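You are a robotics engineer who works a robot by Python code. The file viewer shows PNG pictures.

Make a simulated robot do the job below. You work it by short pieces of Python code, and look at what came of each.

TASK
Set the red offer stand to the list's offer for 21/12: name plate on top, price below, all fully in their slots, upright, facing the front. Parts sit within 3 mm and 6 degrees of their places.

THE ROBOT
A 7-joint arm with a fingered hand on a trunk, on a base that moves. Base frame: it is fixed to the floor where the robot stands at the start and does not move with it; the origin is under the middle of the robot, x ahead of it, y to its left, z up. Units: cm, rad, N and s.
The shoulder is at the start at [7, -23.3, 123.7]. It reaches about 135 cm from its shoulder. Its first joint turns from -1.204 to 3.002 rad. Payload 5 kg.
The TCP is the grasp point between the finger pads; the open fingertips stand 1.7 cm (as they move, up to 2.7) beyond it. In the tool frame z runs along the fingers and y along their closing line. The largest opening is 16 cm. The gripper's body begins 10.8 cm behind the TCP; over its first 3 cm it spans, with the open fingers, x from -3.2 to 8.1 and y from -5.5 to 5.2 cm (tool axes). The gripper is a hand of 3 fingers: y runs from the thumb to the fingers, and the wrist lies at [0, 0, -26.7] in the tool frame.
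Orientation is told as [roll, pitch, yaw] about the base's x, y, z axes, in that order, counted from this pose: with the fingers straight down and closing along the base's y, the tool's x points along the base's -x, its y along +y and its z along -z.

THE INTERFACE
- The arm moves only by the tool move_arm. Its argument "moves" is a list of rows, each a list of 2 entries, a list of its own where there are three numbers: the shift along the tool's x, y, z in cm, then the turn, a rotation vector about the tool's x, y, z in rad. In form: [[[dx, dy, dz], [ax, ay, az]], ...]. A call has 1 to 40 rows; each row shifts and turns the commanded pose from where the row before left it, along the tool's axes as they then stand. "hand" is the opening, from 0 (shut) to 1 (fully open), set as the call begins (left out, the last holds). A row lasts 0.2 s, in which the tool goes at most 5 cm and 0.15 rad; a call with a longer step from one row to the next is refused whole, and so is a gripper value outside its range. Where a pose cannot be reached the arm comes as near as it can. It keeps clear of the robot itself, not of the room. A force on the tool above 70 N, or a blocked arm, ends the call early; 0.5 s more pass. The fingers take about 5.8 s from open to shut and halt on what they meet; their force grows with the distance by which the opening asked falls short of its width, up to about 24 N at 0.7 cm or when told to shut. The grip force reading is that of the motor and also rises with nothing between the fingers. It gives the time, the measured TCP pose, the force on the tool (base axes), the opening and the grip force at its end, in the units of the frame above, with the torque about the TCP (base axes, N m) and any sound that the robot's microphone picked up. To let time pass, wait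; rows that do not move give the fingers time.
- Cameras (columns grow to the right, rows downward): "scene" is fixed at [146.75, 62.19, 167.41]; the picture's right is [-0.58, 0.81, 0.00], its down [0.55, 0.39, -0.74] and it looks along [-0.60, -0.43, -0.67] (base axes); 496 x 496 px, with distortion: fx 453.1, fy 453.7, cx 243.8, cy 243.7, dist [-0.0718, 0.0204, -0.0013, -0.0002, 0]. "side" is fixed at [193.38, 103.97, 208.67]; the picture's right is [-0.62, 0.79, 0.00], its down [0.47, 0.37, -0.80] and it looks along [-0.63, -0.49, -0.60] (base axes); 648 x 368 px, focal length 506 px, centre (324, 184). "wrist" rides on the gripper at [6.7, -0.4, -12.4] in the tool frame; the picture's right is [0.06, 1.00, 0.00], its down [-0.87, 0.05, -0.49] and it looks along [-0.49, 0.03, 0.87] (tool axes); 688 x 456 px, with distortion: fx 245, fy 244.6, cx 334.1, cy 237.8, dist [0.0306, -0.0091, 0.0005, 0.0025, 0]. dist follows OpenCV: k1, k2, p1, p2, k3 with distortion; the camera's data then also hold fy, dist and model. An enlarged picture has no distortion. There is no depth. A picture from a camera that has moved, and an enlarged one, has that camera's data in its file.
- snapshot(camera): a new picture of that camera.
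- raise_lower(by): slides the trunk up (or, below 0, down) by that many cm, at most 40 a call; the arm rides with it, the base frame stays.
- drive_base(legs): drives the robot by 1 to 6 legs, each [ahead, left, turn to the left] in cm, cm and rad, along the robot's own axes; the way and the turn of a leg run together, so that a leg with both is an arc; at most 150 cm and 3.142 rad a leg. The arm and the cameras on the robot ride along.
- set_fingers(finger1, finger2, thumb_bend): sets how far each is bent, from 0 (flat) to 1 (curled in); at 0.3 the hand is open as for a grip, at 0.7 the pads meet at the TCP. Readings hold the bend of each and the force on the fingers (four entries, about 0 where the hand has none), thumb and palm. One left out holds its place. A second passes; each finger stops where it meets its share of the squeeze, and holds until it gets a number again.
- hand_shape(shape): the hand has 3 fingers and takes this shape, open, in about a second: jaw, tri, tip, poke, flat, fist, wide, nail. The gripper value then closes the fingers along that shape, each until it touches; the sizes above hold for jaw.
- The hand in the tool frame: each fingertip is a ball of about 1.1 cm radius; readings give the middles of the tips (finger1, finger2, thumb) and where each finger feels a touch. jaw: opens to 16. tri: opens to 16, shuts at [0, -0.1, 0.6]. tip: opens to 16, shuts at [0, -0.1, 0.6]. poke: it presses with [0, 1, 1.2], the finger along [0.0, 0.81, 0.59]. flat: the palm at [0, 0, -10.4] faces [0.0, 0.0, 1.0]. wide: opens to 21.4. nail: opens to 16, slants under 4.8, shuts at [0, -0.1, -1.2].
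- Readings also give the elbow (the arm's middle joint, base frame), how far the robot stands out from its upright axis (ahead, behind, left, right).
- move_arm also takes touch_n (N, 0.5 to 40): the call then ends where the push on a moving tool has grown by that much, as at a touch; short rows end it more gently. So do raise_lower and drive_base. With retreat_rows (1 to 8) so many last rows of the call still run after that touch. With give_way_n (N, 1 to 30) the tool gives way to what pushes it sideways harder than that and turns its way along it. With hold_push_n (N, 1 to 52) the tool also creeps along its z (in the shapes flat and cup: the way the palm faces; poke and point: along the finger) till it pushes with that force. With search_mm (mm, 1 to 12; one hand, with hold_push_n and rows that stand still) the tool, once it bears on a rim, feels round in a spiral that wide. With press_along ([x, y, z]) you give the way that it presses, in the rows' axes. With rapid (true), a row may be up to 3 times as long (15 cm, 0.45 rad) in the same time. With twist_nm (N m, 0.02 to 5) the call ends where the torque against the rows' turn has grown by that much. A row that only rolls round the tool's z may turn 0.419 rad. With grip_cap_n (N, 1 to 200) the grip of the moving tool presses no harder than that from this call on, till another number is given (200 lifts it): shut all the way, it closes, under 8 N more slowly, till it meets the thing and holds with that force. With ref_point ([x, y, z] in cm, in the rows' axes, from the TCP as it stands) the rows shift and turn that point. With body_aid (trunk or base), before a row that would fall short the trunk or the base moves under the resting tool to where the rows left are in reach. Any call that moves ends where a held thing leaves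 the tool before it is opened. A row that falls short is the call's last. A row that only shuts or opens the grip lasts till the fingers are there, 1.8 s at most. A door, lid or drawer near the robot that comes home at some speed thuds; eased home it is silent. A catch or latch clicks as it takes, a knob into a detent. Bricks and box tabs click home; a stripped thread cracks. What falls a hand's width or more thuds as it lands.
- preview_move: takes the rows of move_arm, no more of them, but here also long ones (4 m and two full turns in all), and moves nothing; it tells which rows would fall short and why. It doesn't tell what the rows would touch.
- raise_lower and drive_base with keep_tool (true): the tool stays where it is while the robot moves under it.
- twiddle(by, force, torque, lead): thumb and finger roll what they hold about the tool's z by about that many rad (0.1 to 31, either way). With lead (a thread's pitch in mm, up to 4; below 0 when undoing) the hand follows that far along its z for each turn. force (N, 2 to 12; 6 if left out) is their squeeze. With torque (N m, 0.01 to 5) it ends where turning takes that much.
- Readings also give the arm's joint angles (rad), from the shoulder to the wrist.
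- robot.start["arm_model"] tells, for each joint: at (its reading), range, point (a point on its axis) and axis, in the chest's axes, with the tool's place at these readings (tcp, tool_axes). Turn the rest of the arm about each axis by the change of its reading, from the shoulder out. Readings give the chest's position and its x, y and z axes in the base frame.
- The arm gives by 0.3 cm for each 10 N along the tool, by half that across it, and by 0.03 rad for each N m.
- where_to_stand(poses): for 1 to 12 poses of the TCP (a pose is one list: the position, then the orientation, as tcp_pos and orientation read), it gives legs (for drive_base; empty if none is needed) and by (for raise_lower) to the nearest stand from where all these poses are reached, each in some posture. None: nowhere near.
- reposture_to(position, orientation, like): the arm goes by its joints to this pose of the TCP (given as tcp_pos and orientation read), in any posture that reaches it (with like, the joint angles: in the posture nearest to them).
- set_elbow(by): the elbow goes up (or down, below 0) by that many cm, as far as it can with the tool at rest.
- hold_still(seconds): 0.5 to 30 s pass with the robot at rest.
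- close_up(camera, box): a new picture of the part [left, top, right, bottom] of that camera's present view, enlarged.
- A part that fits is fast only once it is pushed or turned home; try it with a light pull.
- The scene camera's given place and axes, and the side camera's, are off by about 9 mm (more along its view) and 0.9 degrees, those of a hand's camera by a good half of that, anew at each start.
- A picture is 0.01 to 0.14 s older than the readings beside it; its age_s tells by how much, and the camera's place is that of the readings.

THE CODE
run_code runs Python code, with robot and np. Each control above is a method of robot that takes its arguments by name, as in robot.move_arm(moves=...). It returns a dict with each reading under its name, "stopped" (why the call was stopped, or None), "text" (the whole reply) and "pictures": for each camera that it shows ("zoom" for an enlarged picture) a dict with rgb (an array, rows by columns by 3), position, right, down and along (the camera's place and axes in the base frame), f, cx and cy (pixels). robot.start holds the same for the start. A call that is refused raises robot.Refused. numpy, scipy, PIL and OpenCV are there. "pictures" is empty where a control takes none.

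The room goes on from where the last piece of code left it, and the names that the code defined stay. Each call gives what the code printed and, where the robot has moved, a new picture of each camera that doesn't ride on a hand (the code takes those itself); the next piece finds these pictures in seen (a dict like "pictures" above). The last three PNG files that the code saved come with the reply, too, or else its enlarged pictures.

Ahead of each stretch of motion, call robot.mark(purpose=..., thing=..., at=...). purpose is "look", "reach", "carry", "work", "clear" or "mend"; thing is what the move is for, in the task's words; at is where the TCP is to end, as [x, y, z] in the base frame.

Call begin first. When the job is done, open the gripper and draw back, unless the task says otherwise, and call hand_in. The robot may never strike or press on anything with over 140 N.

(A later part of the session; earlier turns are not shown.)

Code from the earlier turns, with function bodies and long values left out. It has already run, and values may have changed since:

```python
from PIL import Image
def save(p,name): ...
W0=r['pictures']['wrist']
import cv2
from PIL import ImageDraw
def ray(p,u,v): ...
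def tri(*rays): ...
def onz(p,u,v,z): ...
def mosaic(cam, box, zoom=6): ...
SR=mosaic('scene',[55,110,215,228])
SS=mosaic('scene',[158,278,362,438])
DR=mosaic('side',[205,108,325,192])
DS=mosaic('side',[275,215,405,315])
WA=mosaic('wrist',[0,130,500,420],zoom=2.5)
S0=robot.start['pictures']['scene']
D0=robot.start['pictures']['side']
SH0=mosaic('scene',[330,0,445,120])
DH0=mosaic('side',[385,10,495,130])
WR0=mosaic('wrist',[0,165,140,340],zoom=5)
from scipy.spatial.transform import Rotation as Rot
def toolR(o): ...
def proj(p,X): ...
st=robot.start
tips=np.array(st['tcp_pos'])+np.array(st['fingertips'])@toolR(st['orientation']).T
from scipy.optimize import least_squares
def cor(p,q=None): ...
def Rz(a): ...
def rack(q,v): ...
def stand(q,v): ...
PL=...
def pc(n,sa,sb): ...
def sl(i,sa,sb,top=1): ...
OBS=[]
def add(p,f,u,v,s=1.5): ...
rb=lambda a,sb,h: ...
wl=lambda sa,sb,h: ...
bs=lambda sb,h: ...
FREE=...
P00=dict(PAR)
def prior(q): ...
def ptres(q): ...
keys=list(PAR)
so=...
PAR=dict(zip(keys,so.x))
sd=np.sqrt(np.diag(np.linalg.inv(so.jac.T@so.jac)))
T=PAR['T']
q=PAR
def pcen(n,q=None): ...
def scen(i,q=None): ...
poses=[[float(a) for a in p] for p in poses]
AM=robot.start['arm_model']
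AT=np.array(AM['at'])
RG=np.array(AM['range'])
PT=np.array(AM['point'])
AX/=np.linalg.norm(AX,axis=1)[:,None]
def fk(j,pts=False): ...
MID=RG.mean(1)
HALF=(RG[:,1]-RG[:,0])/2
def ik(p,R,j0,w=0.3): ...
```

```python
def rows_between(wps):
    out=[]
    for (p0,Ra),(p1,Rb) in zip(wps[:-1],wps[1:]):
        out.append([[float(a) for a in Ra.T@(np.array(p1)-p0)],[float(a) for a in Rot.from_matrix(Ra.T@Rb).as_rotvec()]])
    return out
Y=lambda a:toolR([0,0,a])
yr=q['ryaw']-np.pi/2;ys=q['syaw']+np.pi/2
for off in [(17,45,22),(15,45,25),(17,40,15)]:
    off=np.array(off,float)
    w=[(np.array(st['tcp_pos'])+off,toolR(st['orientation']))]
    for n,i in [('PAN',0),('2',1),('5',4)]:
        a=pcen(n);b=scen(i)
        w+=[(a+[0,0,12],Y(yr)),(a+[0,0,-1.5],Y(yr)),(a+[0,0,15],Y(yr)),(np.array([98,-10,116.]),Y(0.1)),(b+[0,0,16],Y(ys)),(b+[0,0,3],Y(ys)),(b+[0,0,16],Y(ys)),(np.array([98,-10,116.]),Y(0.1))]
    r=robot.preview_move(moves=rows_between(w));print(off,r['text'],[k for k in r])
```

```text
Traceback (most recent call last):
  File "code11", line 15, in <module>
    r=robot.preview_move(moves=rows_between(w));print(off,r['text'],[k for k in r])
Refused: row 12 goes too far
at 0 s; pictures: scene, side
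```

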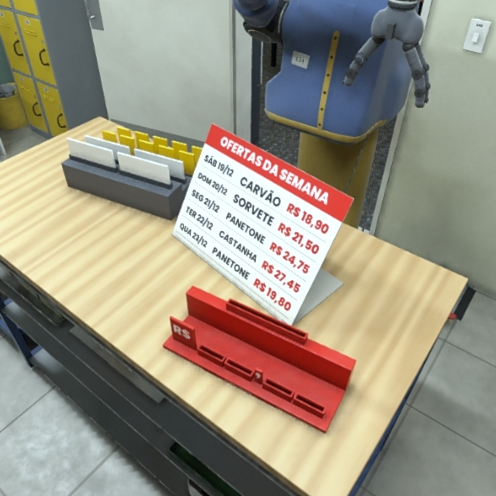

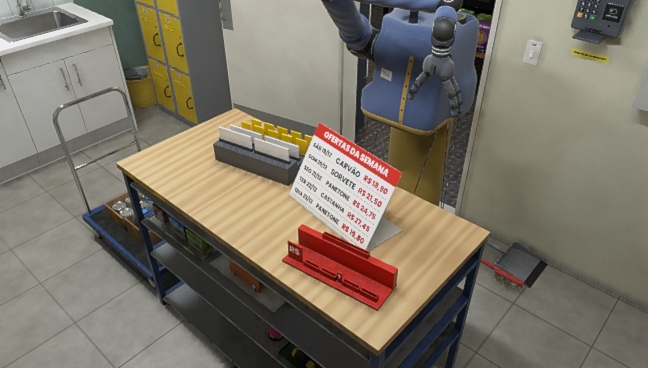

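```python
for off in [(17,45,22),(15,45,25),(17,40,15)]:
    off=np.array(off,float)
    for n,i in [('PAN',0),('2',1),('5',4)]:
        w=[(np.array(st['tcp_pos'])+off,toolR(st['orientation']))]
        a=pcen(n);b=scen(i)
        w+=[(np.array([80,20,135.]),Y(-0.5)),(a+[0,0,12],Y(yr)),(a+[0,0,-1.5],Y(yr)),(a+[0,0,15],Y(yr)),(np.array([98,-10,116.]),Y(0.1)),(b+[0,0,16],Y(ys)),(b+[0,0,3],Y(ys))]
        r=robot.preview_move(moves=rows_between(w));print(off,n,r['text'])
```

```text
[17. 45. 22.] PAN would fall short: row 2, 3, 4, 5 (row 2: joint 3, 5 at its end (1 is at the shoulder); short by 27.4 cm and 0.419 rad; another posture of the arm reaches the last pose; with body_aid the robot looks for a place from which the rows are in reach)
fingertips at the last pose, as now bent (base frame): [[73.3, -11.3, 81.1], [73.1, -8.3, 81.1], [91.3, -8.6, 81.3]]
[17. 45. 22.] 2 would fall short: row 2, 3, 4, 5 (row 2: joint 3, 5 at its end (1 is at the shoulder); short by 24.8 cm and 0.419 rad; another posture of the arm reaches the last pose; with body_aid the robot looks for a place from which the rows are in reach)
fingertips at the last pose, as now bent (base frame): [[81.6, -18.3, 74.0], [81.4, -15.3, 74.0], [99.7, -15.5, 74.2]]
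[17. 45. 22.] 5 would fall short: row 2, 3, 4, 5 (row 2: joint 3, 5 at its end (1 is at the shoulder); short by 42.3 cm and 0.541 rad; another posture of the arm reaches the last pose; with body_aid the robot looks for a place from which the rows are in reach)
fingertips at the last pose, as now bent (base frame): [[80.2, 2.7, 74.0], [80.0, 5.7, 74.0], [98.2, 5.4, 74.2]]
[15. 45. 25.] PAN would fall short: row 2, 3, 4, 5 (row 2: joint 3, 5 at its end (1 is at the shoulder); short by 19.7 cm and 0.297 rad; another posture of the arm reaches the last pose; with body_aid the robot looks for a place from which the rows are in reach)
fingertips at the last pose, as now bent (base frame): [[75.3, -11.3, 78.1], [75.1, -8.3, 78.1], [93.3, -8.6, 78.3]]
[15. 45. 25.] 2 would fall short: row 2, 3, 4, 5 (row 2: joint 3, 5 at its end (1 is at the shoulder); short by 21.5 cm and 0.367 rad; another posture of the arm reaches the last pose; with body_aid the robot looks for a place from which the rows are in reach)
fingertips at the last pose, as now bent (base frame): [[83.6, -18.3, 71.0], [83.4, -15.3, 71.0], [101.7, -15.5, 71.2]]
[15. 45. 25.] 5 would fall short: row 2, 3, 4, 5 (row 2: joint 3, 5 at its end (1 is at the shoulder); short by 38.5 cm and 0.506 rad; another posture of the arm reaches the last pose; with body_aid the robot looks for a place from which the rows are in reach)
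fingertips at the last pose, as now bent (base frame): [[82.2, 2.7, 71.0], [82.0, 5.7, 71.0], [100.2, 5.4, 71.2]]
[17. 40. 15.] PAN would fall short: row 2, 3, 4, 5 (row 2: joint 3, 5 at its end (1 is at the shoulder); short by 26.7 cm and 0.401 rad; another posture of the arm reaches the last pose; with body_aid the robot looks for a place from which the rows are in reach)
fingertips at the last pose, as now bent (base frame): [[73.3, -6.3, 88.1], [73.1, -3.3, 88.1], [91.3, -3.6, 88.3]]
[17. 40. 15.] 2 would fall short: row 2, 3, 4, 5 (row 2: joint 3, 5 at its end (1 is at the shoulder); short by 21.7 cm and 0.367 rad; another posture of the arm reaches the last pose; with body_aid the robot looks for a place from which the rows are in reach)
fingertips at the last pose, as now bent (base frame): [[81.6, -13.3, 81.0], [81.4, -10.3, 81.0], [99.6, -10.5, 81.2]]
[17. 40. 15.] 5 would fall short: row 2, 3, 4, 5 (row 2: joint 3, 5 at its end (1 is at the shoulder); short by 39.8 cm and 0.524 rad; another posture of the arm reaches the last pose; with body_aid the robot looks for a place from which the rows are in reach)
fingertips at the last pose, as now bent (base frame): [[80.2, 7.7, 81.0], [80.0, 10.7, 81.0], [98.2, 10.4, 81.2]]
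at 0 s; pictures: scene, side
```

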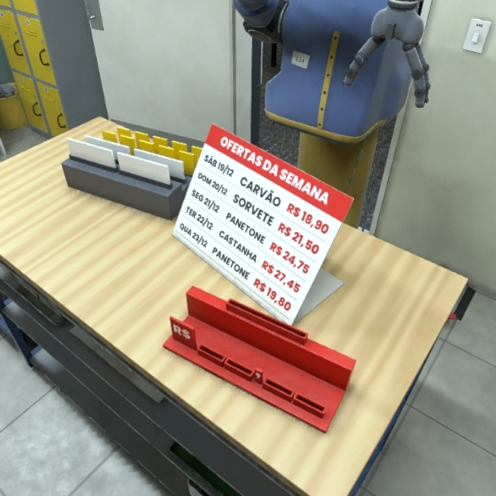

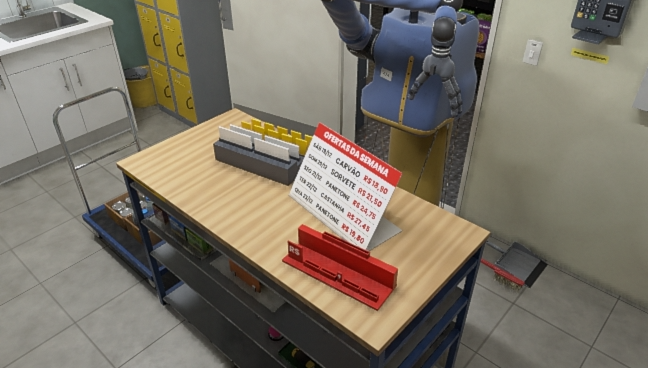

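```python
def test(bx,by,hd,up):
    res=[]
    for n,i in [('PAN',0),('2',1),('5',4)]:
        w=[(Rz(hd)@np.array(st['tcp_pos'])+[bx,by,up],Rz(hd)@toolR(st['orientation']))]
        a=pcen(n);b=scen(i)
        w+=[(np.array([80,0,128.]),Y(-0.8)),(a+[0,0,12],Y(yr)),(a+[0,0,-1.5],Y(yr)),(np.r_[a[:2],116],Y(yr)),(np.array([98,-10,116.]),Y(0.1)),(np.r_[b[:2],114],Y(ys)),(b+[0,0,3],Y(ys))]
        r=robot.preview_move(moves=rows_between(w));res.append(r['text'].split('\n')[0][:110])
    print((bx,by,hd,up),res)
for a in [(18,48,-0.3,10),(18,48,-0.3,20),(18,48,-0.4,10),(18,48,-0.4,0),(18,48,-0.2,20),(18,48,-0.2,28),(18,55,-0.35,15),(18,42,-0.35,15)]: test(*a)
B=mosaic('wrist',[170,0,350,80],zoom=4);B['cam']='wrist';save(B,'a.png')
```

```text
(18, 48, -0.3, 10) ['every row is in reach', 'would fall short: row 2, 4 (row 2: joint 3, 5 at its end (1 is at the shoulder); short by 1.3 cm and 0.017 rad', 'would fall short: row 2, 4, 5 (row 2: joint 3, 5 at its end (1 is at the shoulder); short by 5.5 cm and 0.07 r']
(18, 48, -0.3, 20) ['every row is in reach', 'every row is in reach', 'every row is in reach']
(18, 48, -0.4, 10) ['every row is in reach', 'every row is in reach', "would fall short: row 6 (row 6: the arm would meet the robot's body; short by 3.3 cm and 0.087 rad; another po"]
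(18, 48, -0.4, 0) ['every row is in reach', 'every row is in reach', 'would fall short: row 4, 5, 6, 7 (row 4: joint 3, 5 at its end (1 is at the shoulder); short by 5.2 cm and 0.0']
(18, 48, -0.2, 20) ['every row is in reach', 'would fall short: row 2, 3, 4, 5 (row 2: joint 3, 5 at its end (1 is at the shoulder); short by 6.6 cm and 0.1', 'would fall short: row 2, 4, 5 (row 2: joint 3, 5 at its end (1 is at the shoulder); short by 12.2 cm and 0.157']
(18, 48, -0.2, 28) ['every row is in reach', 'would fall short: row 4 (row 4: joint 3, 5 at its end (1 is at the shoulder); short by 2.3 cm and 0.0 rad; ano', 'every row is in reach']
(18, 55, -0.35, 15) ['every row is in reach', 'every row is in reach', 'every row is in reach']
(18, 42, -0.35, 15) ['every row is in reach', 'every row is in reach', "would fall short: row 6 (row 6: the arm would meet the robot's body; short by 3.3 cm and 0.087 rad; another po"]
at 0 s; pictures: scene, side, a.png
```

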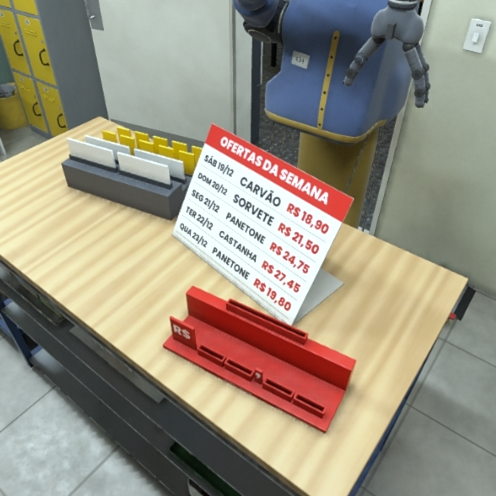

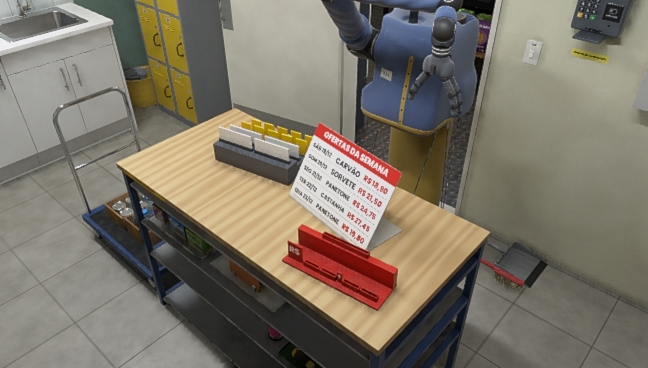

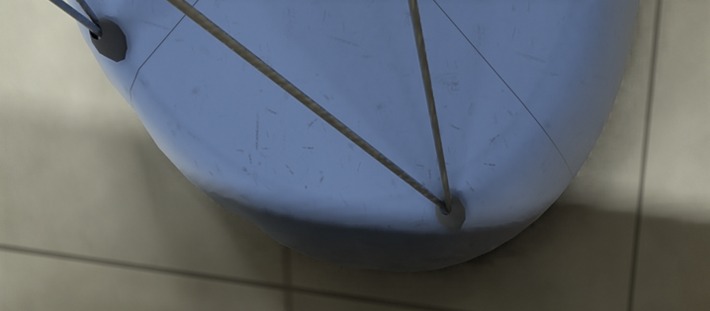

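```python
for uv in [(400,270),(520,230),(600,130),(636,20),(250,230),(130,100)]: print(onz(cor(B),*uv,10),onz(cor(B),*uv,25))
for a in [(20,56,-0.37,19),(22,58,-0.37,19),(18,54,-0.37,19),(18,58,-0.41,19),(22,54,-0.33,19),(20,56,-0.37,23),(20,56,-0.37,15),(18,53,-0.41,22)]: test(*a)
```

```text
[27.45  3.75 10.  ] [28.49  7.03 25.  ]
[23.1  16.68 10.  ] [24.65 18.44 25.  ]
[14.25 24.83 10.  ] [16.84 25.63 25.  ]
[ 5.6  28.01 10.  ] [ 9.21 28.43 25.  ]
[ 24.91 -11.94  10.  ] [26.24 -6.81 25.  ]
[ 14.85 -22.57  10.  ] [ 17.37 -16.19  25.  ]
(20, 56, -0.37, 19) ['every row is in reach', 'every row is in reach', 'every row is in reach']
(22, 58, -0.37, 19) ['every row is in reach', 'every row is in reach', 'every row is in reach']
(18, 54, -0.37, 19) ['every row is in reach', 'every row is in reach', 'every row is in reach']
(18, 58, -0.41, 19) ['every row is in reach', 'every row is in reach', 'every row is in reach']
(22, 54, -0.33, 19) ['every row is in reach', 'would fall short: row 4 (row 4: joint 3, 5 at its end (1 is at the shoulder); short by 3.3 cm and 0.0 rad; ano', 'every row is in reach']
(20, 56, -0.37, 23) ['every row is in reach', 'every row is in reach', 'every row is in reach']
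(20, 56, -0.37, 15) ['every row is in reach', 'every row is in reach', 'every row is in reach']
(18, 53, -0.41, 22) ['every row is in reach', 'every row is in reach', 'every row is in reach']
at 0 s; pictures: scene, side
```

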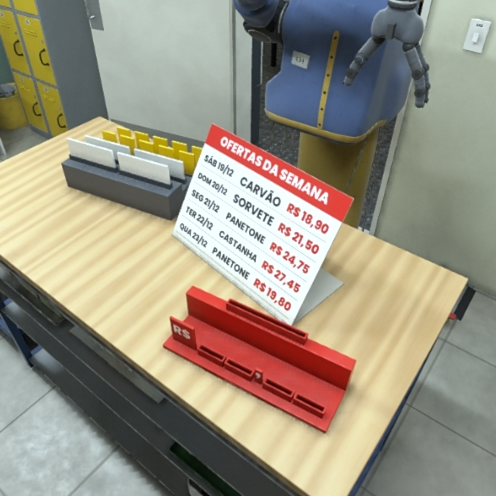

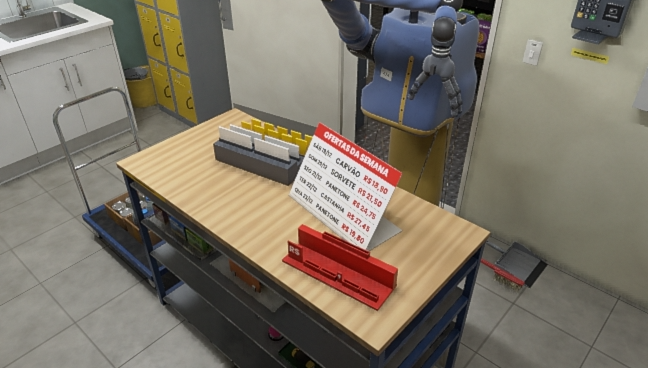

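```python
B=mosaic('side',[420,170,570,310],zoom=5);B['cam']='side'
im=Image.fromarray(B['rgb']);d=ImageDraw.Draw(im)
for x in range(-60,11,10):
    for y in range(10,91,10):
        u,v=proj(cor(B),[x,y,0])[0];d.ellipse([u-2,v-2,u+2,v+2],fill='cyan');d.text((u+3,v),f'{x},{y}',fill='blue')
im.save('a.png')
```

```text
at 0 s; pictures: a.png
```

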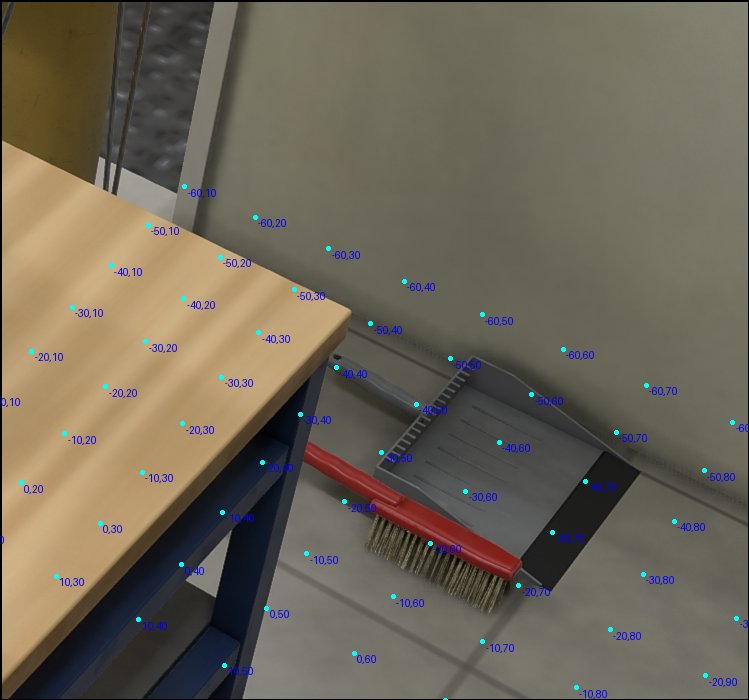

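```python
def brief(r):
    global LAST
    LAST=r
    print({k:r[k] for k in ['time','stopped','tcp_pos','orientation','wrist_force','wrist_torque','opening','grip_force','finger forces','fingertips','joint angles','elbow','robot x, y, heading','chest position'] if k in r})
    ex=[l for l in r['text'].split('\n') if l.split(':')[0] not in robot.start]
    print(ex)
th=-0.38;V=np.array([[np.sin(th)/th,-(1-np.cos(th))/th],[(1-np.cos(th))/th,np.sin(th)/th]])
l2=np.linalg.solve(V,[5,34])
end=Rz(th)@np.array(st['tcp_pos'])+[20,56,20]
robot.mark(purpose='reach',thing='PANETONE name plate (stand where both the rack and the offer stand are in reach)',at=[float(a) for a in end])
brief(robot.raise_lower(by=20))
brief(robot.drive_base(legs=[[15,22,0],[float(l2[0]),float(l2[1]),th]]))
W1=robot.snapshot(camera='wrist')['pictures']['wrist'];W1['cam']='wrist';save(W1,'a.png')
```

```text
{'time': 3.0, 'stopped': None, 'tcp_pos': [43.01, 32.14, 144.81], 'orientation': [0.0, 0.002, 0.002], 'wrist_force': [0.2, 0.5, -0.3], 'wrist_torque': [-0.02, 0.0, 0.0], 'opening': 15.99, 'grip_force': 0.0, 'finger forces': [0.0, 0.1, 0.1, 0.0, 0.0, 0.1], 'fingertips': [[1.49, 9.06, 0.67], [-1.5, 9.01, 0.68], [0.09, -9.22, 0.51]], 'joint angles': [2.285, -0.15, -1.417, 1.735, -1.459, 0.695, 1.981], 'elbow': [48.34, -11.32, 180.38], 'robot x, y, heading': [-0.04, -0.27, -0.004], 'chest position': [0.5, -0.0, 143.69]}
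[]
{'time': 7.0, 'stopped': None, 'tcp_pos': [71.27, 69.96, 144.87], 'orientation': [0.002, 0.002, -0.369], 'wrist_force': [0.3, 0.4, 0.4], 'wrist_torque': [-0.01, -0.01, -0.02], 'opening': 16.0, 'grip_force': 0.0, 'finger forces': [0.0, 0.0, 0.0, 0.0, 0.0, 0.0], 'fingertips': [[1.5, 9.0, 0.61], [-1.49, 9.02, 0.63], [0.09, -9.22, 0.51]], 'joint angles': [2.285, -0.15, -1.417, 1.733, -1.459, 0.695, 1.979], 'elbow': [60.39, 27.99, 180.0], 'robot x, y, heading': [19.61, 55.74, -0.369], 'chest position': [20.12, 55.18, 143.62]}
[]
at 7 s; pictures: scene, side, a.png
```

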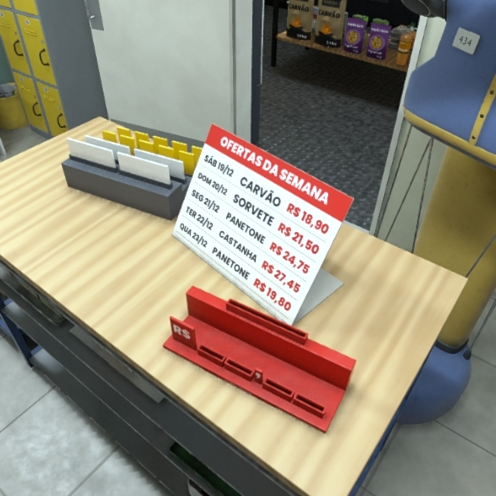

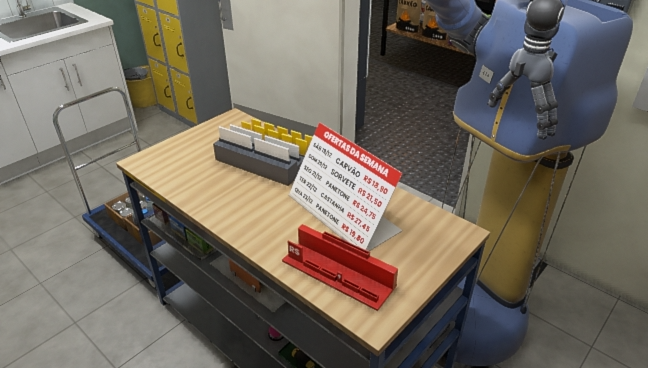

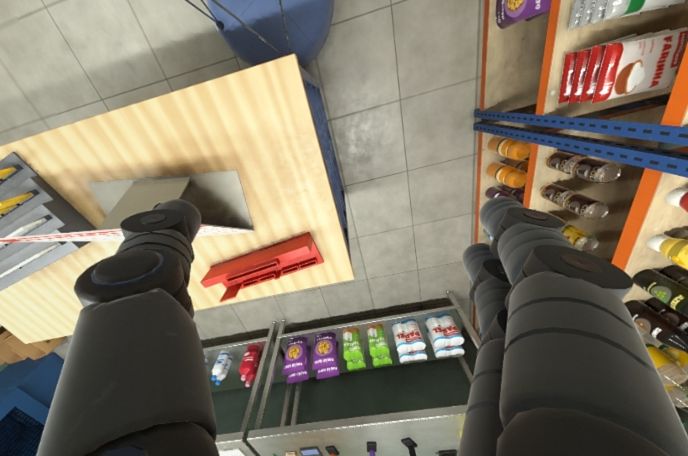

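```python
from scipy.ndimage import map_coordinates,gaussian_filter
def mos(cam,box,zoom=6,pose=None):
    p=mosaic(cam,box,zoom);p['cam']=cam
    if pose: p['pose']=pose
    return p
WS1=mos('wrist',[195,222,330,308],6,'pB');WR1=mos('wrist',[0,145,105,295],6,'pB')
DH1=mos('side',[480,40,580,145],6)
for p in (W0,WA,WR0): p['pose']='pA'
R1=LAST
# boxes: (frame, lo, hi, kind)
def boxes(q,gone=()):
    B=[]
    for n,(r,k) in PL.items():
        a=(r-1.5)*q['P'];b=k*(q['pd'] if r<2 else q['pn']);w=q['wd'] if r<2 else q['wn'];s=q['rsd'] if r<2 else q['rsn']
        if n not in gone: B.append(('r',[a-q['t']/2,b-w/2,q[f'h{r}']],[a+q['t']/2,b+w/2,q[f'z{r}']],'plate'))
        B.append(('r',[a-q['rso']/2,b-s/2,q[f'h{r}']],[a+q['rso']/2,b+s/2,q[f'h{r}']+q['rhs']],'slot'))
    for r in range(4): B.append(('r',[(r-2)*q['P'],-q['Lr']/2,0],[(r-1)*q['P'],q['Lr']/2,q[f'h{r}']],'occ'))
    B.append(('s',[-q['tw']/2,-q['L']/2,0],[q['tw']/2,q['L']/2,q['hw']],'occ'))
    B.append(('s',[-q['tw']/2,-q['L']/2,0],[q['ab1'],q['L']/2,q['hb']],'occ'))
    bc=(q['b2']+q['b3'])/2
    B.append(('s',[q['ad']-.5,bc-.9,0],[q['ad']+.5,bc+.9,q['hb']+4.2],'occ'))
    B.append(('s',[q['ad']-.5,-16.8,0],[q['ad']+.5,-10.8,q['hb']+6.4],'occ'))
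    wt=(q['so']-q['si'])/2
    for i in range(5):
        a,b,s,h=(0,0,q['sn'],q['hw']) if i==0 else (q['ad'],q[f'b{i}'],q['sd'],q['hb'])
        B.append(('s',[a-q['so']/2,b-s/2,h],[a+q['so']/2,b+s/2,h+q['hs']],'slot'))
        B.append(('s',[a-q['si']/2,b-s/2+wt,h],[a+q['si']/2,b+s/2-wt,h+q['hs']],'hole'))
    return B
def frame(q,f): return (Rz(q['ryaw']),np.array([q['rx'],q['ry'],q['T']])) if f=='r' else (Rz(q['syaw']),np.array([q['sx'],q['sy'],q['T']]))
TOP=[((0,0,1),(0,1,1)),((1,0,1),(1,1,1)),((0,0,1),(1,0,1)),((0,1,1),(1,1,1))]
VER=[((i,j,0),(i,j,1)) for i in (0,1) for j in (0,1)]
BOT=[((a[0],a[1],0),(b[0],b[1],0)) for a,b in TOP]
def hits(X,o,R,t,lo,hi,eps=0.01):
    x=(X-t)@R;d=(o-t)@R-x;d[np.abs(d)<1e-9]=1e-9
    t1=(np.array(lo)+eps-x)/d;t2=(np.array(hi)-eps-x)/d
    a=np.minimum(t1,t2).max(1);b=np.maximum(t1,t2).min(1)
    return (a<b)&(b>0)&(a<1)
def snap_edges(p,uv,nrm,rad,thr=4.0):
    if 'sm' not in p: p['sm']=gaussian_filter(p['rgb'].astype(float),(0.7,0.7,0))
    im=p['sm'];s=np.arange(-rad-1,rad+1.01,0.25);tg=nrm[:,::-1]*[1,-1]
    prof=0
    for k in (-2,-1,0,1,2):
        P=uv[:,None,:]+s[None,:,None]*nrm[:,None,:]+k*tg[:,None,:]
        prof=prof+np.stack([map_coordinates(im[...,c],[P[...,1],P[...,0]],order=1,mode='nearest') for c in range(3)],-1)/5
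    g=np.linalg.norm(prof[:,4:]-prof[:,:-4],axis=2);ss=s[2:-2]
    pk=np.zeros_like(g);pk[:,1:-1]=g[:,1:-1]*((g[:,1:-1]>=g[:,:-2])&(g[:,1:-1]>=g[:,2:]))
    sc=np.sqrt(pk*(pk>thr))*np.exp(-0.5*(ss/(rad*0.7))**2)
    k=np.clip(sc.argmax(1),1,len(ss)-2);i=np.arange(len(uv));ok=sc.max(1)>0
    a,b,c=g[i,k-1],g[i,k],g[i,k+1];off=ss[k]+0.25*np.clip(0.5*(a-c)/np.minimum(a-2*b+c,-1e-6),-1,1)
    return uv+off[:,None]*nrm,ok
def find_edges(p,rad):
    q=PAR;c=cor(p);B=boxes(q,p.get('gone',()));H,W=p['rgb'].shape[:2];out=[]
    m=np.ones((H,W),np.uint8)
    for poly in p.get('mask',[]): cv2.fillPoly(m,[np.array(poly,np.int32)],0)
    m[p['rgb'].sum(2)==0]=0;m=cv2.erode(m,np.ones((9,9),np.uint8),borderValue=0)
    for bi,(f,lo,hi,kind) in enumerate(B):
        if kind=='occ' or f not in p['use']: continue
        R,t=frame(q,f);lo=np.array(lo);hi=np.array(hi)
        for a,b in TOP+(VER if kind!='hole' else []):
            a=np.array(a);b=np.array(b);e=proj(c,(lo+np.array([a,b])*(hi-lo))@R.T+t);Ln=np.linalg.norm(e[1]-e[0])
            if Ln<7 or Ln>6000: continue
            n=int(np.clip(Ln/8,1,14));s=(3+(np.arange(n)+.5)/n*(Ln-6))/Ln
            fr=a+s[:,None]*(b-a);X=(lo+fr*(hi-lo))@R.T+t;uv=proj(c,X)
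            ok=(uv[:,0]>0)&(uv[:,0]<W-1)&(uv[:,1]>0)&(uv[:,1]<H-1)
            ok[ok]=m[uv[ok,1].astype(int),uv[ok,0].astype(int)]>0
            if not ok.any(): continue
            for f2,l2,h2,k2 in B:
                if f2==f and k2!='hole': ok&=~hits(X,c['position'],R,t,l2,h2)
            if not ok.any(): continue
            d=(e[1]-e[0])/Ln;nr=np.tile([-d[1],d[0]],(ok.sum(),1))
            w,g=snap_edges(p,uv[ok],nr,rad)
            out+=[np.r_[bi,x,y,z] for x,y,z in zip(fr[ok][g],w[g],nr[g])]
    p['E']=np.array(out)
def edgeres(q,p):
    E=p['E'];B=boxes(q,p.get('gone',()));lo=np.array([b[1] for b in B]);hi=np.array([b[2] for b in B]);isr=np.array([b[0]=='r' for b in B]);bi=E[:,0].astype(int)
    X=lo[bi]+E[:,1:4]*(hi[bi]-lo[bi]);X=np.where(isr[bi][:,None],rack(q,X),stand(q,X))
    return ((proj(cor(p,q),X)-E[:,4:6])*E[:,6:8]).sum(1)
def draw(p,name,scale=1,extra=()):
    im=cv2.resize(p['rgb'],None,fx=scale,fy=scale,interpolation=cv2.INTER_CUBIC);c=cor(p);q=PAR
    for f,lo,hi,kind in list(boxes(q,p.get('gone',())))+list(extra):
        if kind=='occ' or (isinstance(f,str) and f not in p.get('use','rs')): continue
        R,t=frame(q,f) if isinstance(f,str) else f;lo=np.array(lo);hi=np.array(hi)
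        for a,b in TOP+(VER+BOT if kind=='held' else []):
            e=((proj(c,(lo+np.array([a,b])*(hi-lo))@R.T+t)+.5)*scale-.5)*16
            cv2.line(im,tuple(int(v) for v in e[0]),tuple(int(v) for v in e[1]),(0,255,255) if kind!='held' else (0,0,255),1,cv2.LINE_AA,4)
    Image.fromarray(im).save(name)
POSES=[]
def addpose(n):
    if n not in POSES:
        POSES.append(n)
        for i in range(6): PAR[f'{n}{i}']=0.0
EXTRA=[]
def fit(views,rads=(5,3,2),show=True):
    global PAR
    for rad in rads:
        for p in views: find_edges(p,rad)
        keys=list(PAR)
        def f(x):
            q=dict(zip(keys,x))
            return np.concatenate([edgeres(q,p)/p.get('sig',1.0) for p in views]+[np.array(ptres(q))*0.7,prior(q),[q[f'{n}{i}']/(0.1 if i<3 else 0.2) for n in POSES for i in range(6)],[g(q) for g in EXTRA]])
        so=least_squares(f,[PAR[k] for k in keys],loss='soft_l1',f_scale=0.7,x_scale='jac',max_nfev=25);PAR=dict(zip(keys,so.x))
    sd=np.sqrt(np.diag(np.linalg.pinv(so.jac.T@so.jac)))
    if show: print(', '.join(f'{k}={PAR[k]:.3f}±{s:.2f}' for k,s in zip(keys,sd) if k[:-1] not in POSES))
    print({n:np.array([PAR[f'{n}{i}'] for i in range(6)]) for n in POSES})
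    print([(len(p['E']),round(float(np.median(np.abs(edgeres(PAR,p)))),2)) for p in views])
addpose('pA');addpose('pB')
for p in (SR,DR,WR0,WR1): p['use']='r'
for p in (SS,DS,WS1): p['use']='s'
SR['mask']=[[(958,85),(979,85),(979,719),(728,719)]];DR['mask']=[[(683,82),(719,82),(719,504),(502,504)]]
WR0['mask']=[[(687,230),(580,280),(560,435),(400,520),(355,610),(395,710),(345,864),(687,864)]]
PAR.update(h2=5.7,h1=3.2,h0=1.2,rhs=1.6,rso=1.5,rsd=5.9,rsn=16.85)
draw(WS1,'a.png');draw(SR,'b.png');save(DH1,'c.png')
tips1=np.array(R1['tcp_pos'])+np.array(R1['fingertips'])@toolR(R1['orientation']).T;print(proj(cor(DH1),tips1))
```

```text
[[421.24 547.1 ]
 [371.73 566.75]
 [ 75.24 378.35]]
at 7 s; pictures: a.png, b.png, c.png
```

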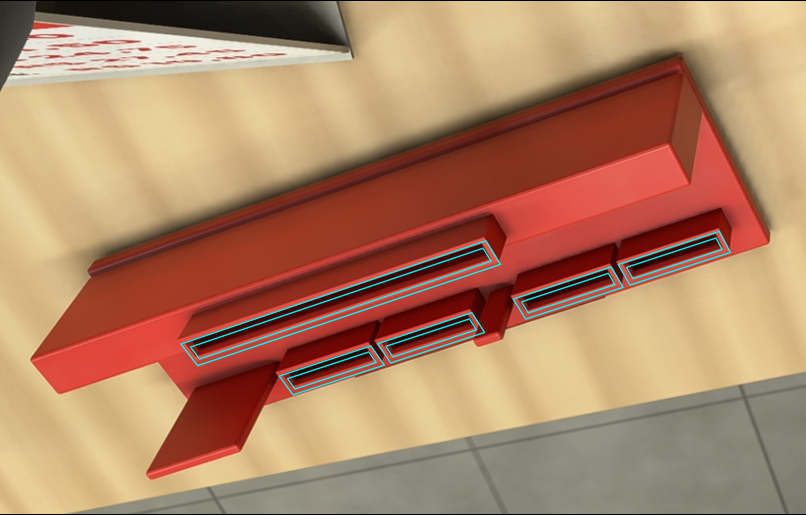

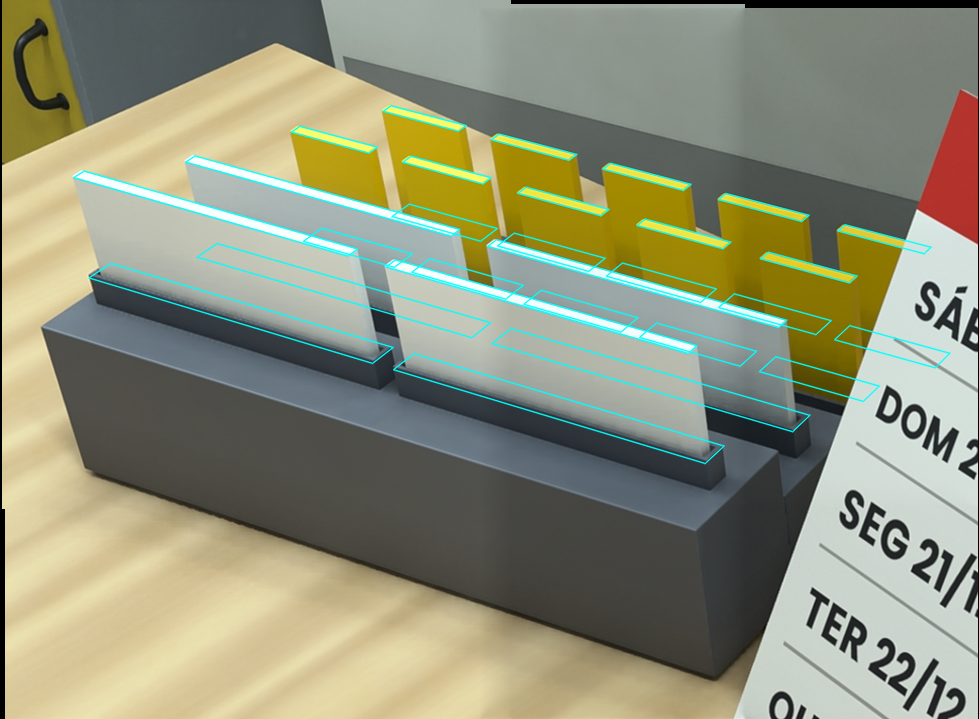

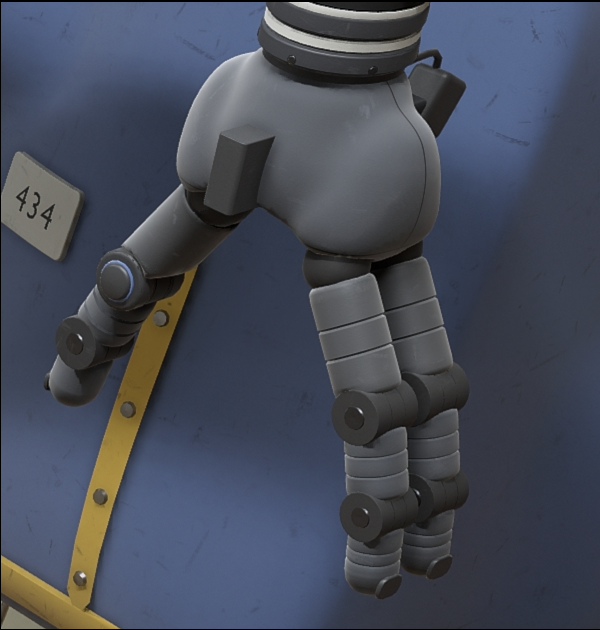

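```python
for X,uv in zip(tips1,[(424,550),(372,568),(75,381)]): add(DH1,(lambda q,X=X:X),*uv,4)
add(WS1,wl(-1,1,'hw'),669,143,2);add(WS1,wl(1,1,'hw'),690,184,2);add(WS1,wl(-1,-1,'hw'),30,358,2);add(WS1,wl(1,-1,'hw'),58,394,2);add(WS1,bs(1,1),771,242,2)
VIEWS=[SR,DR,WR0,SS,DS,WS1]
fit(VIEWS[:-1],rads=(4,),show=False)
fit(VIEWS,rads=(4,3,2))
from scipy.interpolate import PchipInterpolator
def cur(): return np.array(LAST['tcp_pos']),toolR(LAST['orientation'])
def path_rows(wps,vmax=4.6,wmax=0.14,acc=1.3,tail=0,start=None):
    # wps: [x,y,z,roll,pitch,yaw]; smooth curve from the present pose
    W=np.array([list(start if start is not None else np.r_[LAST['tcp_pos'],LAST['orientation']])]+[list(w) for w in wps],float)
    met=lambda D:np.maximum(np.linalg.norm(D[:,:3],axis=1),np.linalg.norm(D[:,3:],axis=1)*vmax/wmax)
    s=np.r_[0,np.cumsum(met(np.diff(W,axis=0))+1e-6)];D=PchipInterpolator(s,W)(np.linspace(0,s[-1],2000))
    S=np.r_[0,np.cumsum(met(np.diff(D,axis=0)))];n=1
    while True:
        v=np.minimum(vmax,acc*np.minimum(np.arange(n)+1,n-np.arange(n)))
        if v.sum()>=S[-1]: break
        n+=1
    ss=np.r_[0,np.cumsum(v)]*S[-1]/v.sum();Pz=np.stack([np.interp(ss,S,D[:,k]) for k in range(6)],1)
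    return rows_between([(p[:3],toolR(p[3:])) for p in Pz])+[[[0,0,0],[0,0,0]]]*tail,Pz
yr=PAR['ryaw']-np.pi/2;ys=PAR['syaw']+np.pi/2
a=pcen('PAN')
rows,Pz=path_rows([[78,10,131,0,0,-0.9],[a[0],a[1],a[2]+9,0,0,yr]])
print(Pz[::3],len(rows));pv=robot.preview_move(moves=rows)['text'];print(pv)
if pv.startswith('every'):
    robot.mark(purpose='reach',thing='PANETONE name plate',at=[float(a[0]),float(a[1]),float(a[2]-1.2)])
    brief(robot.move_arm(moves=rows,hand=0.2))
    W2=robot.snapshot(camera='wrist')['pictures']['wrist'];W2['cam']='wrist';W2['use']='r';draw(W2,'a.png',2)
```

```text
{'pA': array([ 0.  , -0.02, -0.  , -0.04, -0.01, -0.04]), 'pB': array([ 0.  ,  0.01, -0.  , -0.  , -0.02,  0.04])}
[(607, 0.17), (485, 0.17), (563, 0.32), (402, 0.11), (315, 0.13)]
T=90.408±0.30, rx=67.939±0.32, ry=-27.429±0.34, ryaw=0.146±0.00, P=6.791±0.02, t=0.615±0.00, wd=4.992±0.02, pd=6.996±0.03, wn=16.003±0.06, pn=17.992±0.07, z0=8.983±0.19, z1=10.984±0.19, z2=12.486±0.19, z3=14.985±0.19, Lr=36.995±0.22, h0=0.499±0.22, h1=2.916±0.21, h2=5.589±0.21, h3=8.093±0.21, rso=1.308±0.01, rsd=5.772±0.04, rsn=16.893±0.06, rhs=1.761±0.11, sx=99.223±0.28, sy=35.872±0.22, syaw=0.069±0.00, L=35.816±0.16, tw=2.432±0.11, hw=8.281±0.20, hb=1.188±0.20, hs=1.967±0.05, so=1.489±0.01, si=0.953±0.01, sn=16.899±0.07, sd=5.909±0.02, ad=7.799±0.04, b1=-7.500±0.03, b2=-1.206±0.01, b3=7.199±0.03, b4=13.492±0.06, ab1=10.252±0.10, bw=0.043±0.04, scene0=0.868±0.38, scene1=-0.400±0.17, scene2=-0.327±0.34, scene3=0.394±0.10, scene4=1.512±0.23, scene5=0.956±0.23, side0=-0.557±0.56, side1=-0.508±0.23, side2=0.006±0.54, side3=0.615±0.11, side4=-1.040±0.25, side5=-0.252±0.21, wrist0=-0.123±0.16, wrist1=0.005±0.32, wrist2=0.135±0.14, wrist3=-0.397±0.19, wrist4=-0.467±0.24, wrist5=-0.476±0.33, lb_0=72.996±0.34, lb_1=41.395±0.18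, lb_2=90.275±0.31, lt_0=76.264±0.58, lt_1=40.387±0.27, lt_2=116.496±0.33, lt2_0=67.430±0.60, lt2_1=-0.397±0.49, lt2_2=116.501±0.38
{'pA': array([ 0.  , -0.01,  0.  , -0.05,  0.01, -0.06]), 'pB': array([ 0.  , -0.  , -0.01,  0.  , -0.04,  0.08])}
[(601, 0.18), (471, 0.18), (569, 0.21), (410, 0.08), (320, 0.12), (307, 0.07)]
[[ 71.27  69.96 144.87   0.     0.    -0.37]
 [ 72.83  62.71 143.78   0.     0.    -0.42]
 [ 75.07  49.87 141.39   0.     0.    -0.53]
 [ 76.67  37.04 138.48   0.     0.    -0.64]
 [ 77.63  24.25 135.14   0.     0.    -0.76]
 [ 78.    11.52 131.46   0.     0.    -0.88]
 [ 77.67  -1.06 127.3    0.     0.    -1.02]
 [ 76.57 -13.34 122.44   0.     0.    -1.15]
 [ 74.76 -25.32 117.05   0.     0.    -1.29]
 [ 72.85 -34.74 112.45   0.     0.    -1.41]] 28
every row is in reach
fingertips at the last pose, as now bent (base frame): [[81.3, -32.8, 111.5], [81.8, -35.8, 111.5], [63.5, -37.0, 111.6]]
{'time': 13.8, 'stopped': None, 'tcp_pos': [72.61, -35.71, 112.13], 'orientation': [0.003, 0.001, -1.424], 'wrist_force': [0.0, 0.3, 0.7], 'wrist_torque': [0.04, 0.03, -0.01], 'opening': 3.41, 'grip_force': 0.1, 'finger forces': [0.0, 0.0, 0.1, 0.1, 0.0, 0.0], 'fingertips': [[1.55, 2.68, 0.65], [-1.49, 2.74, 0.61], [-0.01, -2.85, 0.41]], 'joint angles': [2.065, 0.941, -2.351, 1.311, -1.281, 0.361, 1.37], 'elbow': [32.12, -21.14, 158.31], 'robot x, y, heading': [19.59, 55.69, -0.369], 'chest position': [20.0, 54.5, 143.62]}
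["joints allow a turn about the tool's z of: [1.745, -4.363]"]
at 14 s; pictures: scene, side, a.png
```

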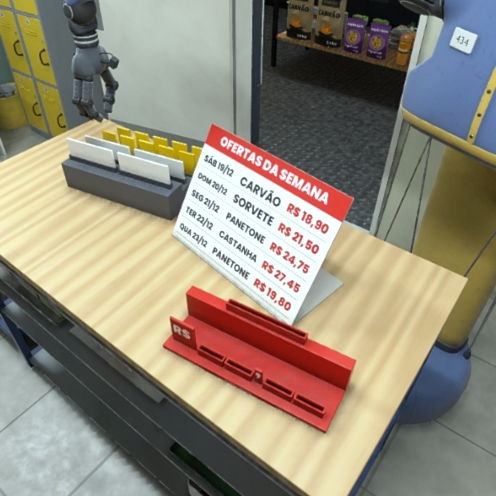

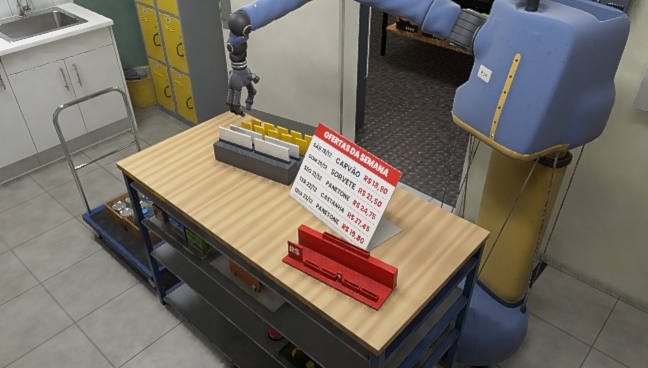

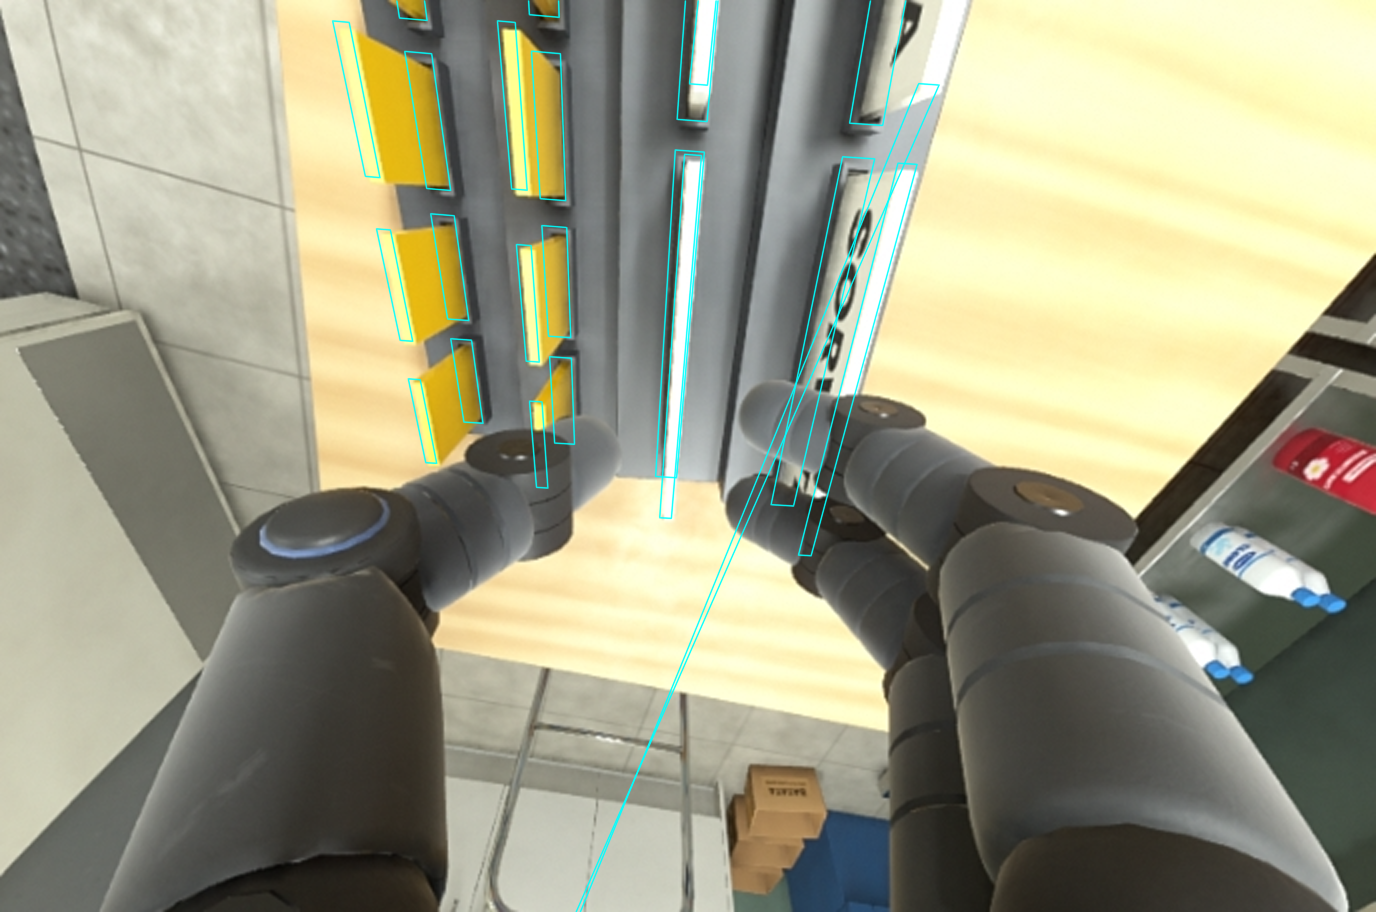

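```python
R2=LAST
def tipsof(r): return np.array(r['tcp_pos'])+np.array(r['fingertips'])@toolR(r['orientation']).T
addpose('pC');W2['pose']='pC'
for n,sa,sb,u,v in [('3',-1,1,338,29),('3',1,-1,384,182),('4',-1,1,381,233),('5',1,-1,439,464),('8',-1,1,503,29),('9',1,-1,541,366),('PAN',-1,1,686,160),('SOR',1,1,914,170)]:
    add(W2,pc(n,sa,sb),(u+.5)/2-.5,(v+.5)/2-.5,0.7)
WR2=mos('wrist',[150,0,490,280],2.5,'pC');WR2['use']='r'
def maskfrom(src,dst,poly,scale=2):
    out=[]
    for u,v in poly:
        o,d=ray(src,u/scale,v/scale);out.append(proj(dst,o+d*20)[0])
    return out
WR2['mask']=[maskfrom(W2,WR2,[(200,500),(450,465),(465,425),(570,410),(630,440),(600,600),(200,700)]),maskfrom(W2,WR2,[(735,375),(900,380),(1150,480),(1100,700),(720,600),(720,480)])]
SH2=mos('scene',[55,0,135,125],6);DH2=mos('side',[205,30,275,122],6)
fit(VIEWS,rads=(2,),show=False)
VIEWS.append(WR2);fit(VIEWS,rads=(4,2.5))
draw(WR2,'a.png')
def drawtips(p,r,name,scale=2):
    im=cv2.resize(p['rgb'],None,fx=scale,fy=scale,interpolation=cv2.INTER_CUBIC);c=cor(p)
    for X in tipsof(r):
        u,v=(proj(c,X)[0]+.5)*scale-.5;cv2.circle(im,(int(u),int(v)),int(scale*1.1*c['f']/((X-c['position'])@c['along'])),(0,255,255),1,cv2.LINE_AA)
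    Image.fromarray(im).save(name)
drawtips(SH2,R2,'b.png',1.5)
print(pcen('PAN'),scen(0))
```

```text
{'pA': array([-0.01, -0.01, -0.04, -0.05, -0.  , -0.04]), 'pB': array([ 0.01,  0.01, -0.02,  0.02, -0.06,  0.08]), 'pC': array([-0.01,  0.  ,  0.08,  0.02,  0.03, -0.02])}
[(601, 0.18), (472, 0.17), (577, 0.19), (410, 0.08), (320, 0.12), (307, 0.07)]
T=90.394±0.22, rx=68.099±0.15, ry=-27.509±0.14, ryaw=0.147±0.00, P=6.798±0.01, t=0.611±0.00, wd=5.009±0.01, pd=7.003±0.01, wn=16.022±0.03, pn=18.009±0.04, z0=8.925±0.19, z1=10.949±0.19, z2=12.473±0.19, z3=14.996±0.19, Lr=37.006±0.19, h0=0.327±0.22, h1=2.915±0.22, h2=5.590±0.22, h3=8.112±0.22, rso=1.257±0.01, rsd=5.898±0.02, rsn=16.921±0.04, rhs=1.723±0.11, sx=99.364±0.25, sy=35.894±0.15, syaw=0.070±0.00, L=35.855±0.12, tw=2.445±0.10, hw=8.359±0.20, hb=1.271±0.20, hs=1.976±0.05, so=1.490±0.01, si=0.953±0.01, sn=16.915±0.04, sd=5.915±0.02, ad=7.821±0.03, b1=-7.509±0.02, b2=-1.209±0.01, b3=7.205±0.02, b4=13.506±0.04, ab1=10.269±0.09, bw=0.044±0.04, scene0=0.913±0.33, scene1=-0.578±0.15, scene2=-0.534±0.33, scene3=0.164±0.08, scene4=1.381±0.17, scene5=0.971±0.16, side0=-0.411±0.48, side1=-0.866±0.19, side2=-0.277±0.48, side3=0.389±0.09, side4=-1.176±0.19, side5=-0.213±0.15, wrist0=-0.148±0.12, wrist1=-0.002±0.19, wrist2=0.059±0.11, wrist3=-0.507±0.19, wrist4=-0.310±0.18, wrist5=-0.491±0.25, lb_0=73.132±0.30, lb_1=41.414±0.14, lb_2=90.277±0.24, lt_0=76.360±0.55, lt_1=40.449±0.23, lt_2=116.551±0.30, lt2_0=67.624±0.54, lt2_1=-0.372±0.44, lt2_2=116.555±0.35
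{'pA': array([ 0.01,  0.  , -0.03, -0.1 , -0.06, -0.04]), 'pB': array([ 0.01,  0.01,  0.01, -0.06, -0.08,  0.1 ]), 'pC': array([-0.02,  0.01,  0.02,  0.29, -0.07, -0.03])}
[(599, 0.19), (472, 0.18), (584, 0.19), (410, 0.08), (320, 0.12), (305, 0.08), (546, 0.24)]
[ 72.78 -35.92 102.87] [ 99.36  35.89 100.73]
at 14 s; pictures: a.png, b.png
```

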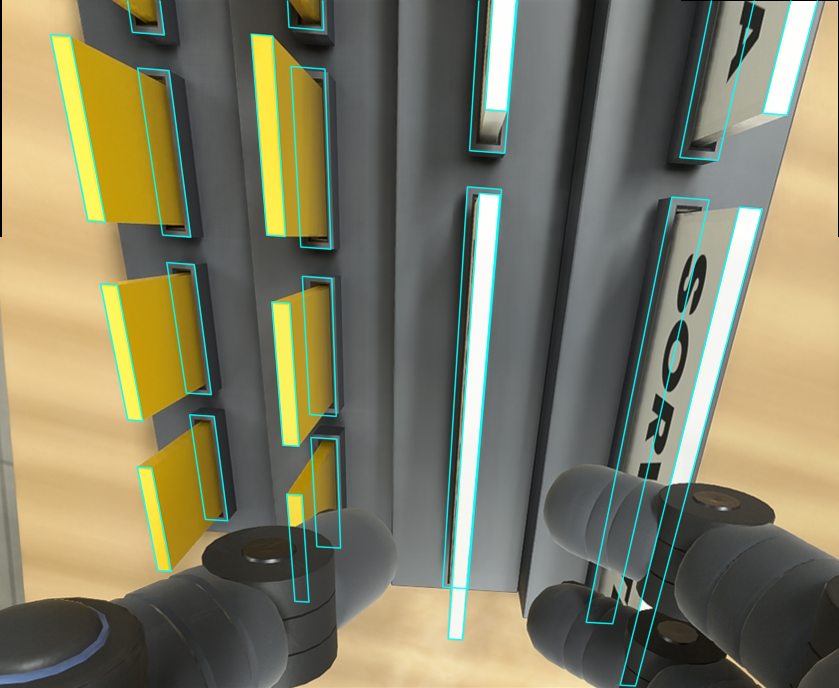

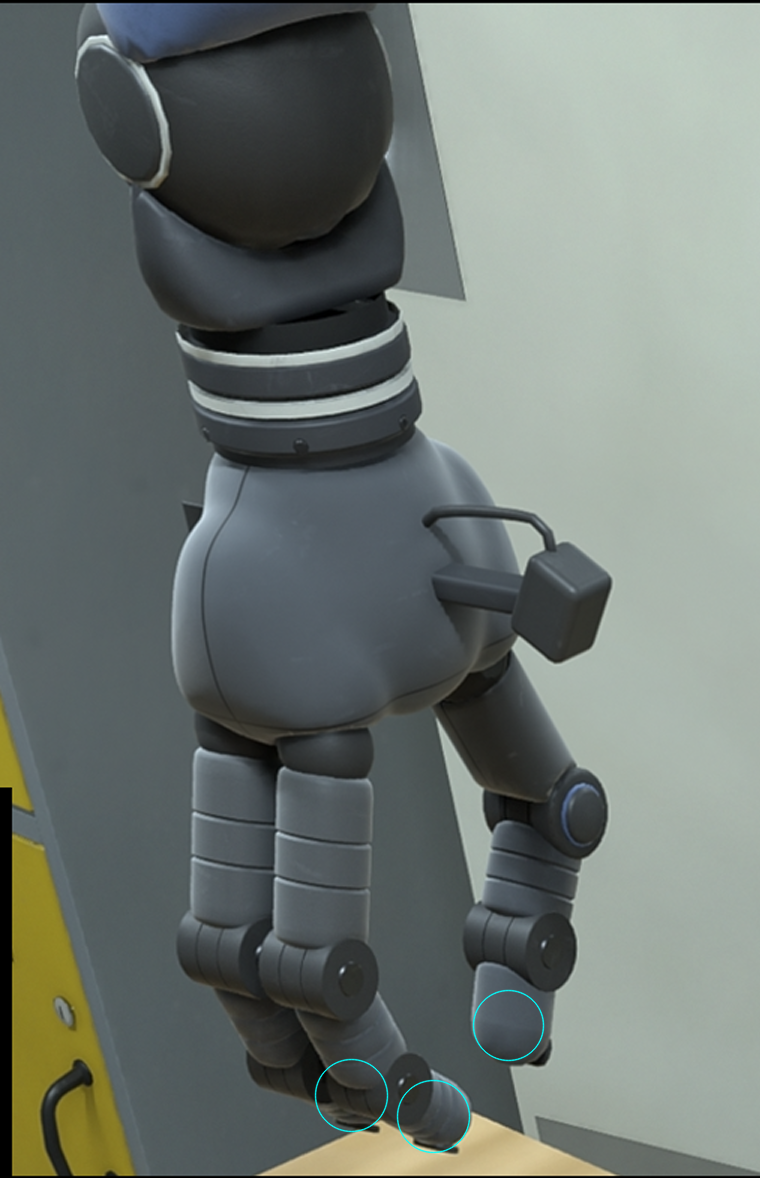

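```python
p0,Rt=cur()
for n,a,b in [('f PIP',(351,976),(1050,497)),('f DIP',(409,1078),(878,408)),('t MCP',(585,814),(325,524)),('t IP',(551,948),(516,450))]:
    X,e=tri(ray(cor(SH2),a[0]/1.5,a[1]/1.5),ray(cor(W2),b[0]/2,b[1]/2));print(n,Rt.T@(X-p0),e)
print('px/cm',1.5*SH2['f']/((p0-SH2['position'])@SH2['along']))
```

```text
f PIP [ 2.74  5.75 -5.28] [0.01371354709786394, 0.013713547097866614]
f DIP [ 2.68  4.36 -1.55] [0.022415251643202634, 0.022415251643192136]
t MCP [ 1.34 -6.42 -5.2 ] [0.07690653913670813, 0.07690653913670858]
t IP [ 1.24 -4.   -1.88] [0.019534505567475168, 0.019534505567469843]
px/cm 32.89424224036611
at 14 s; pictures: none, as the robot has not moved
```

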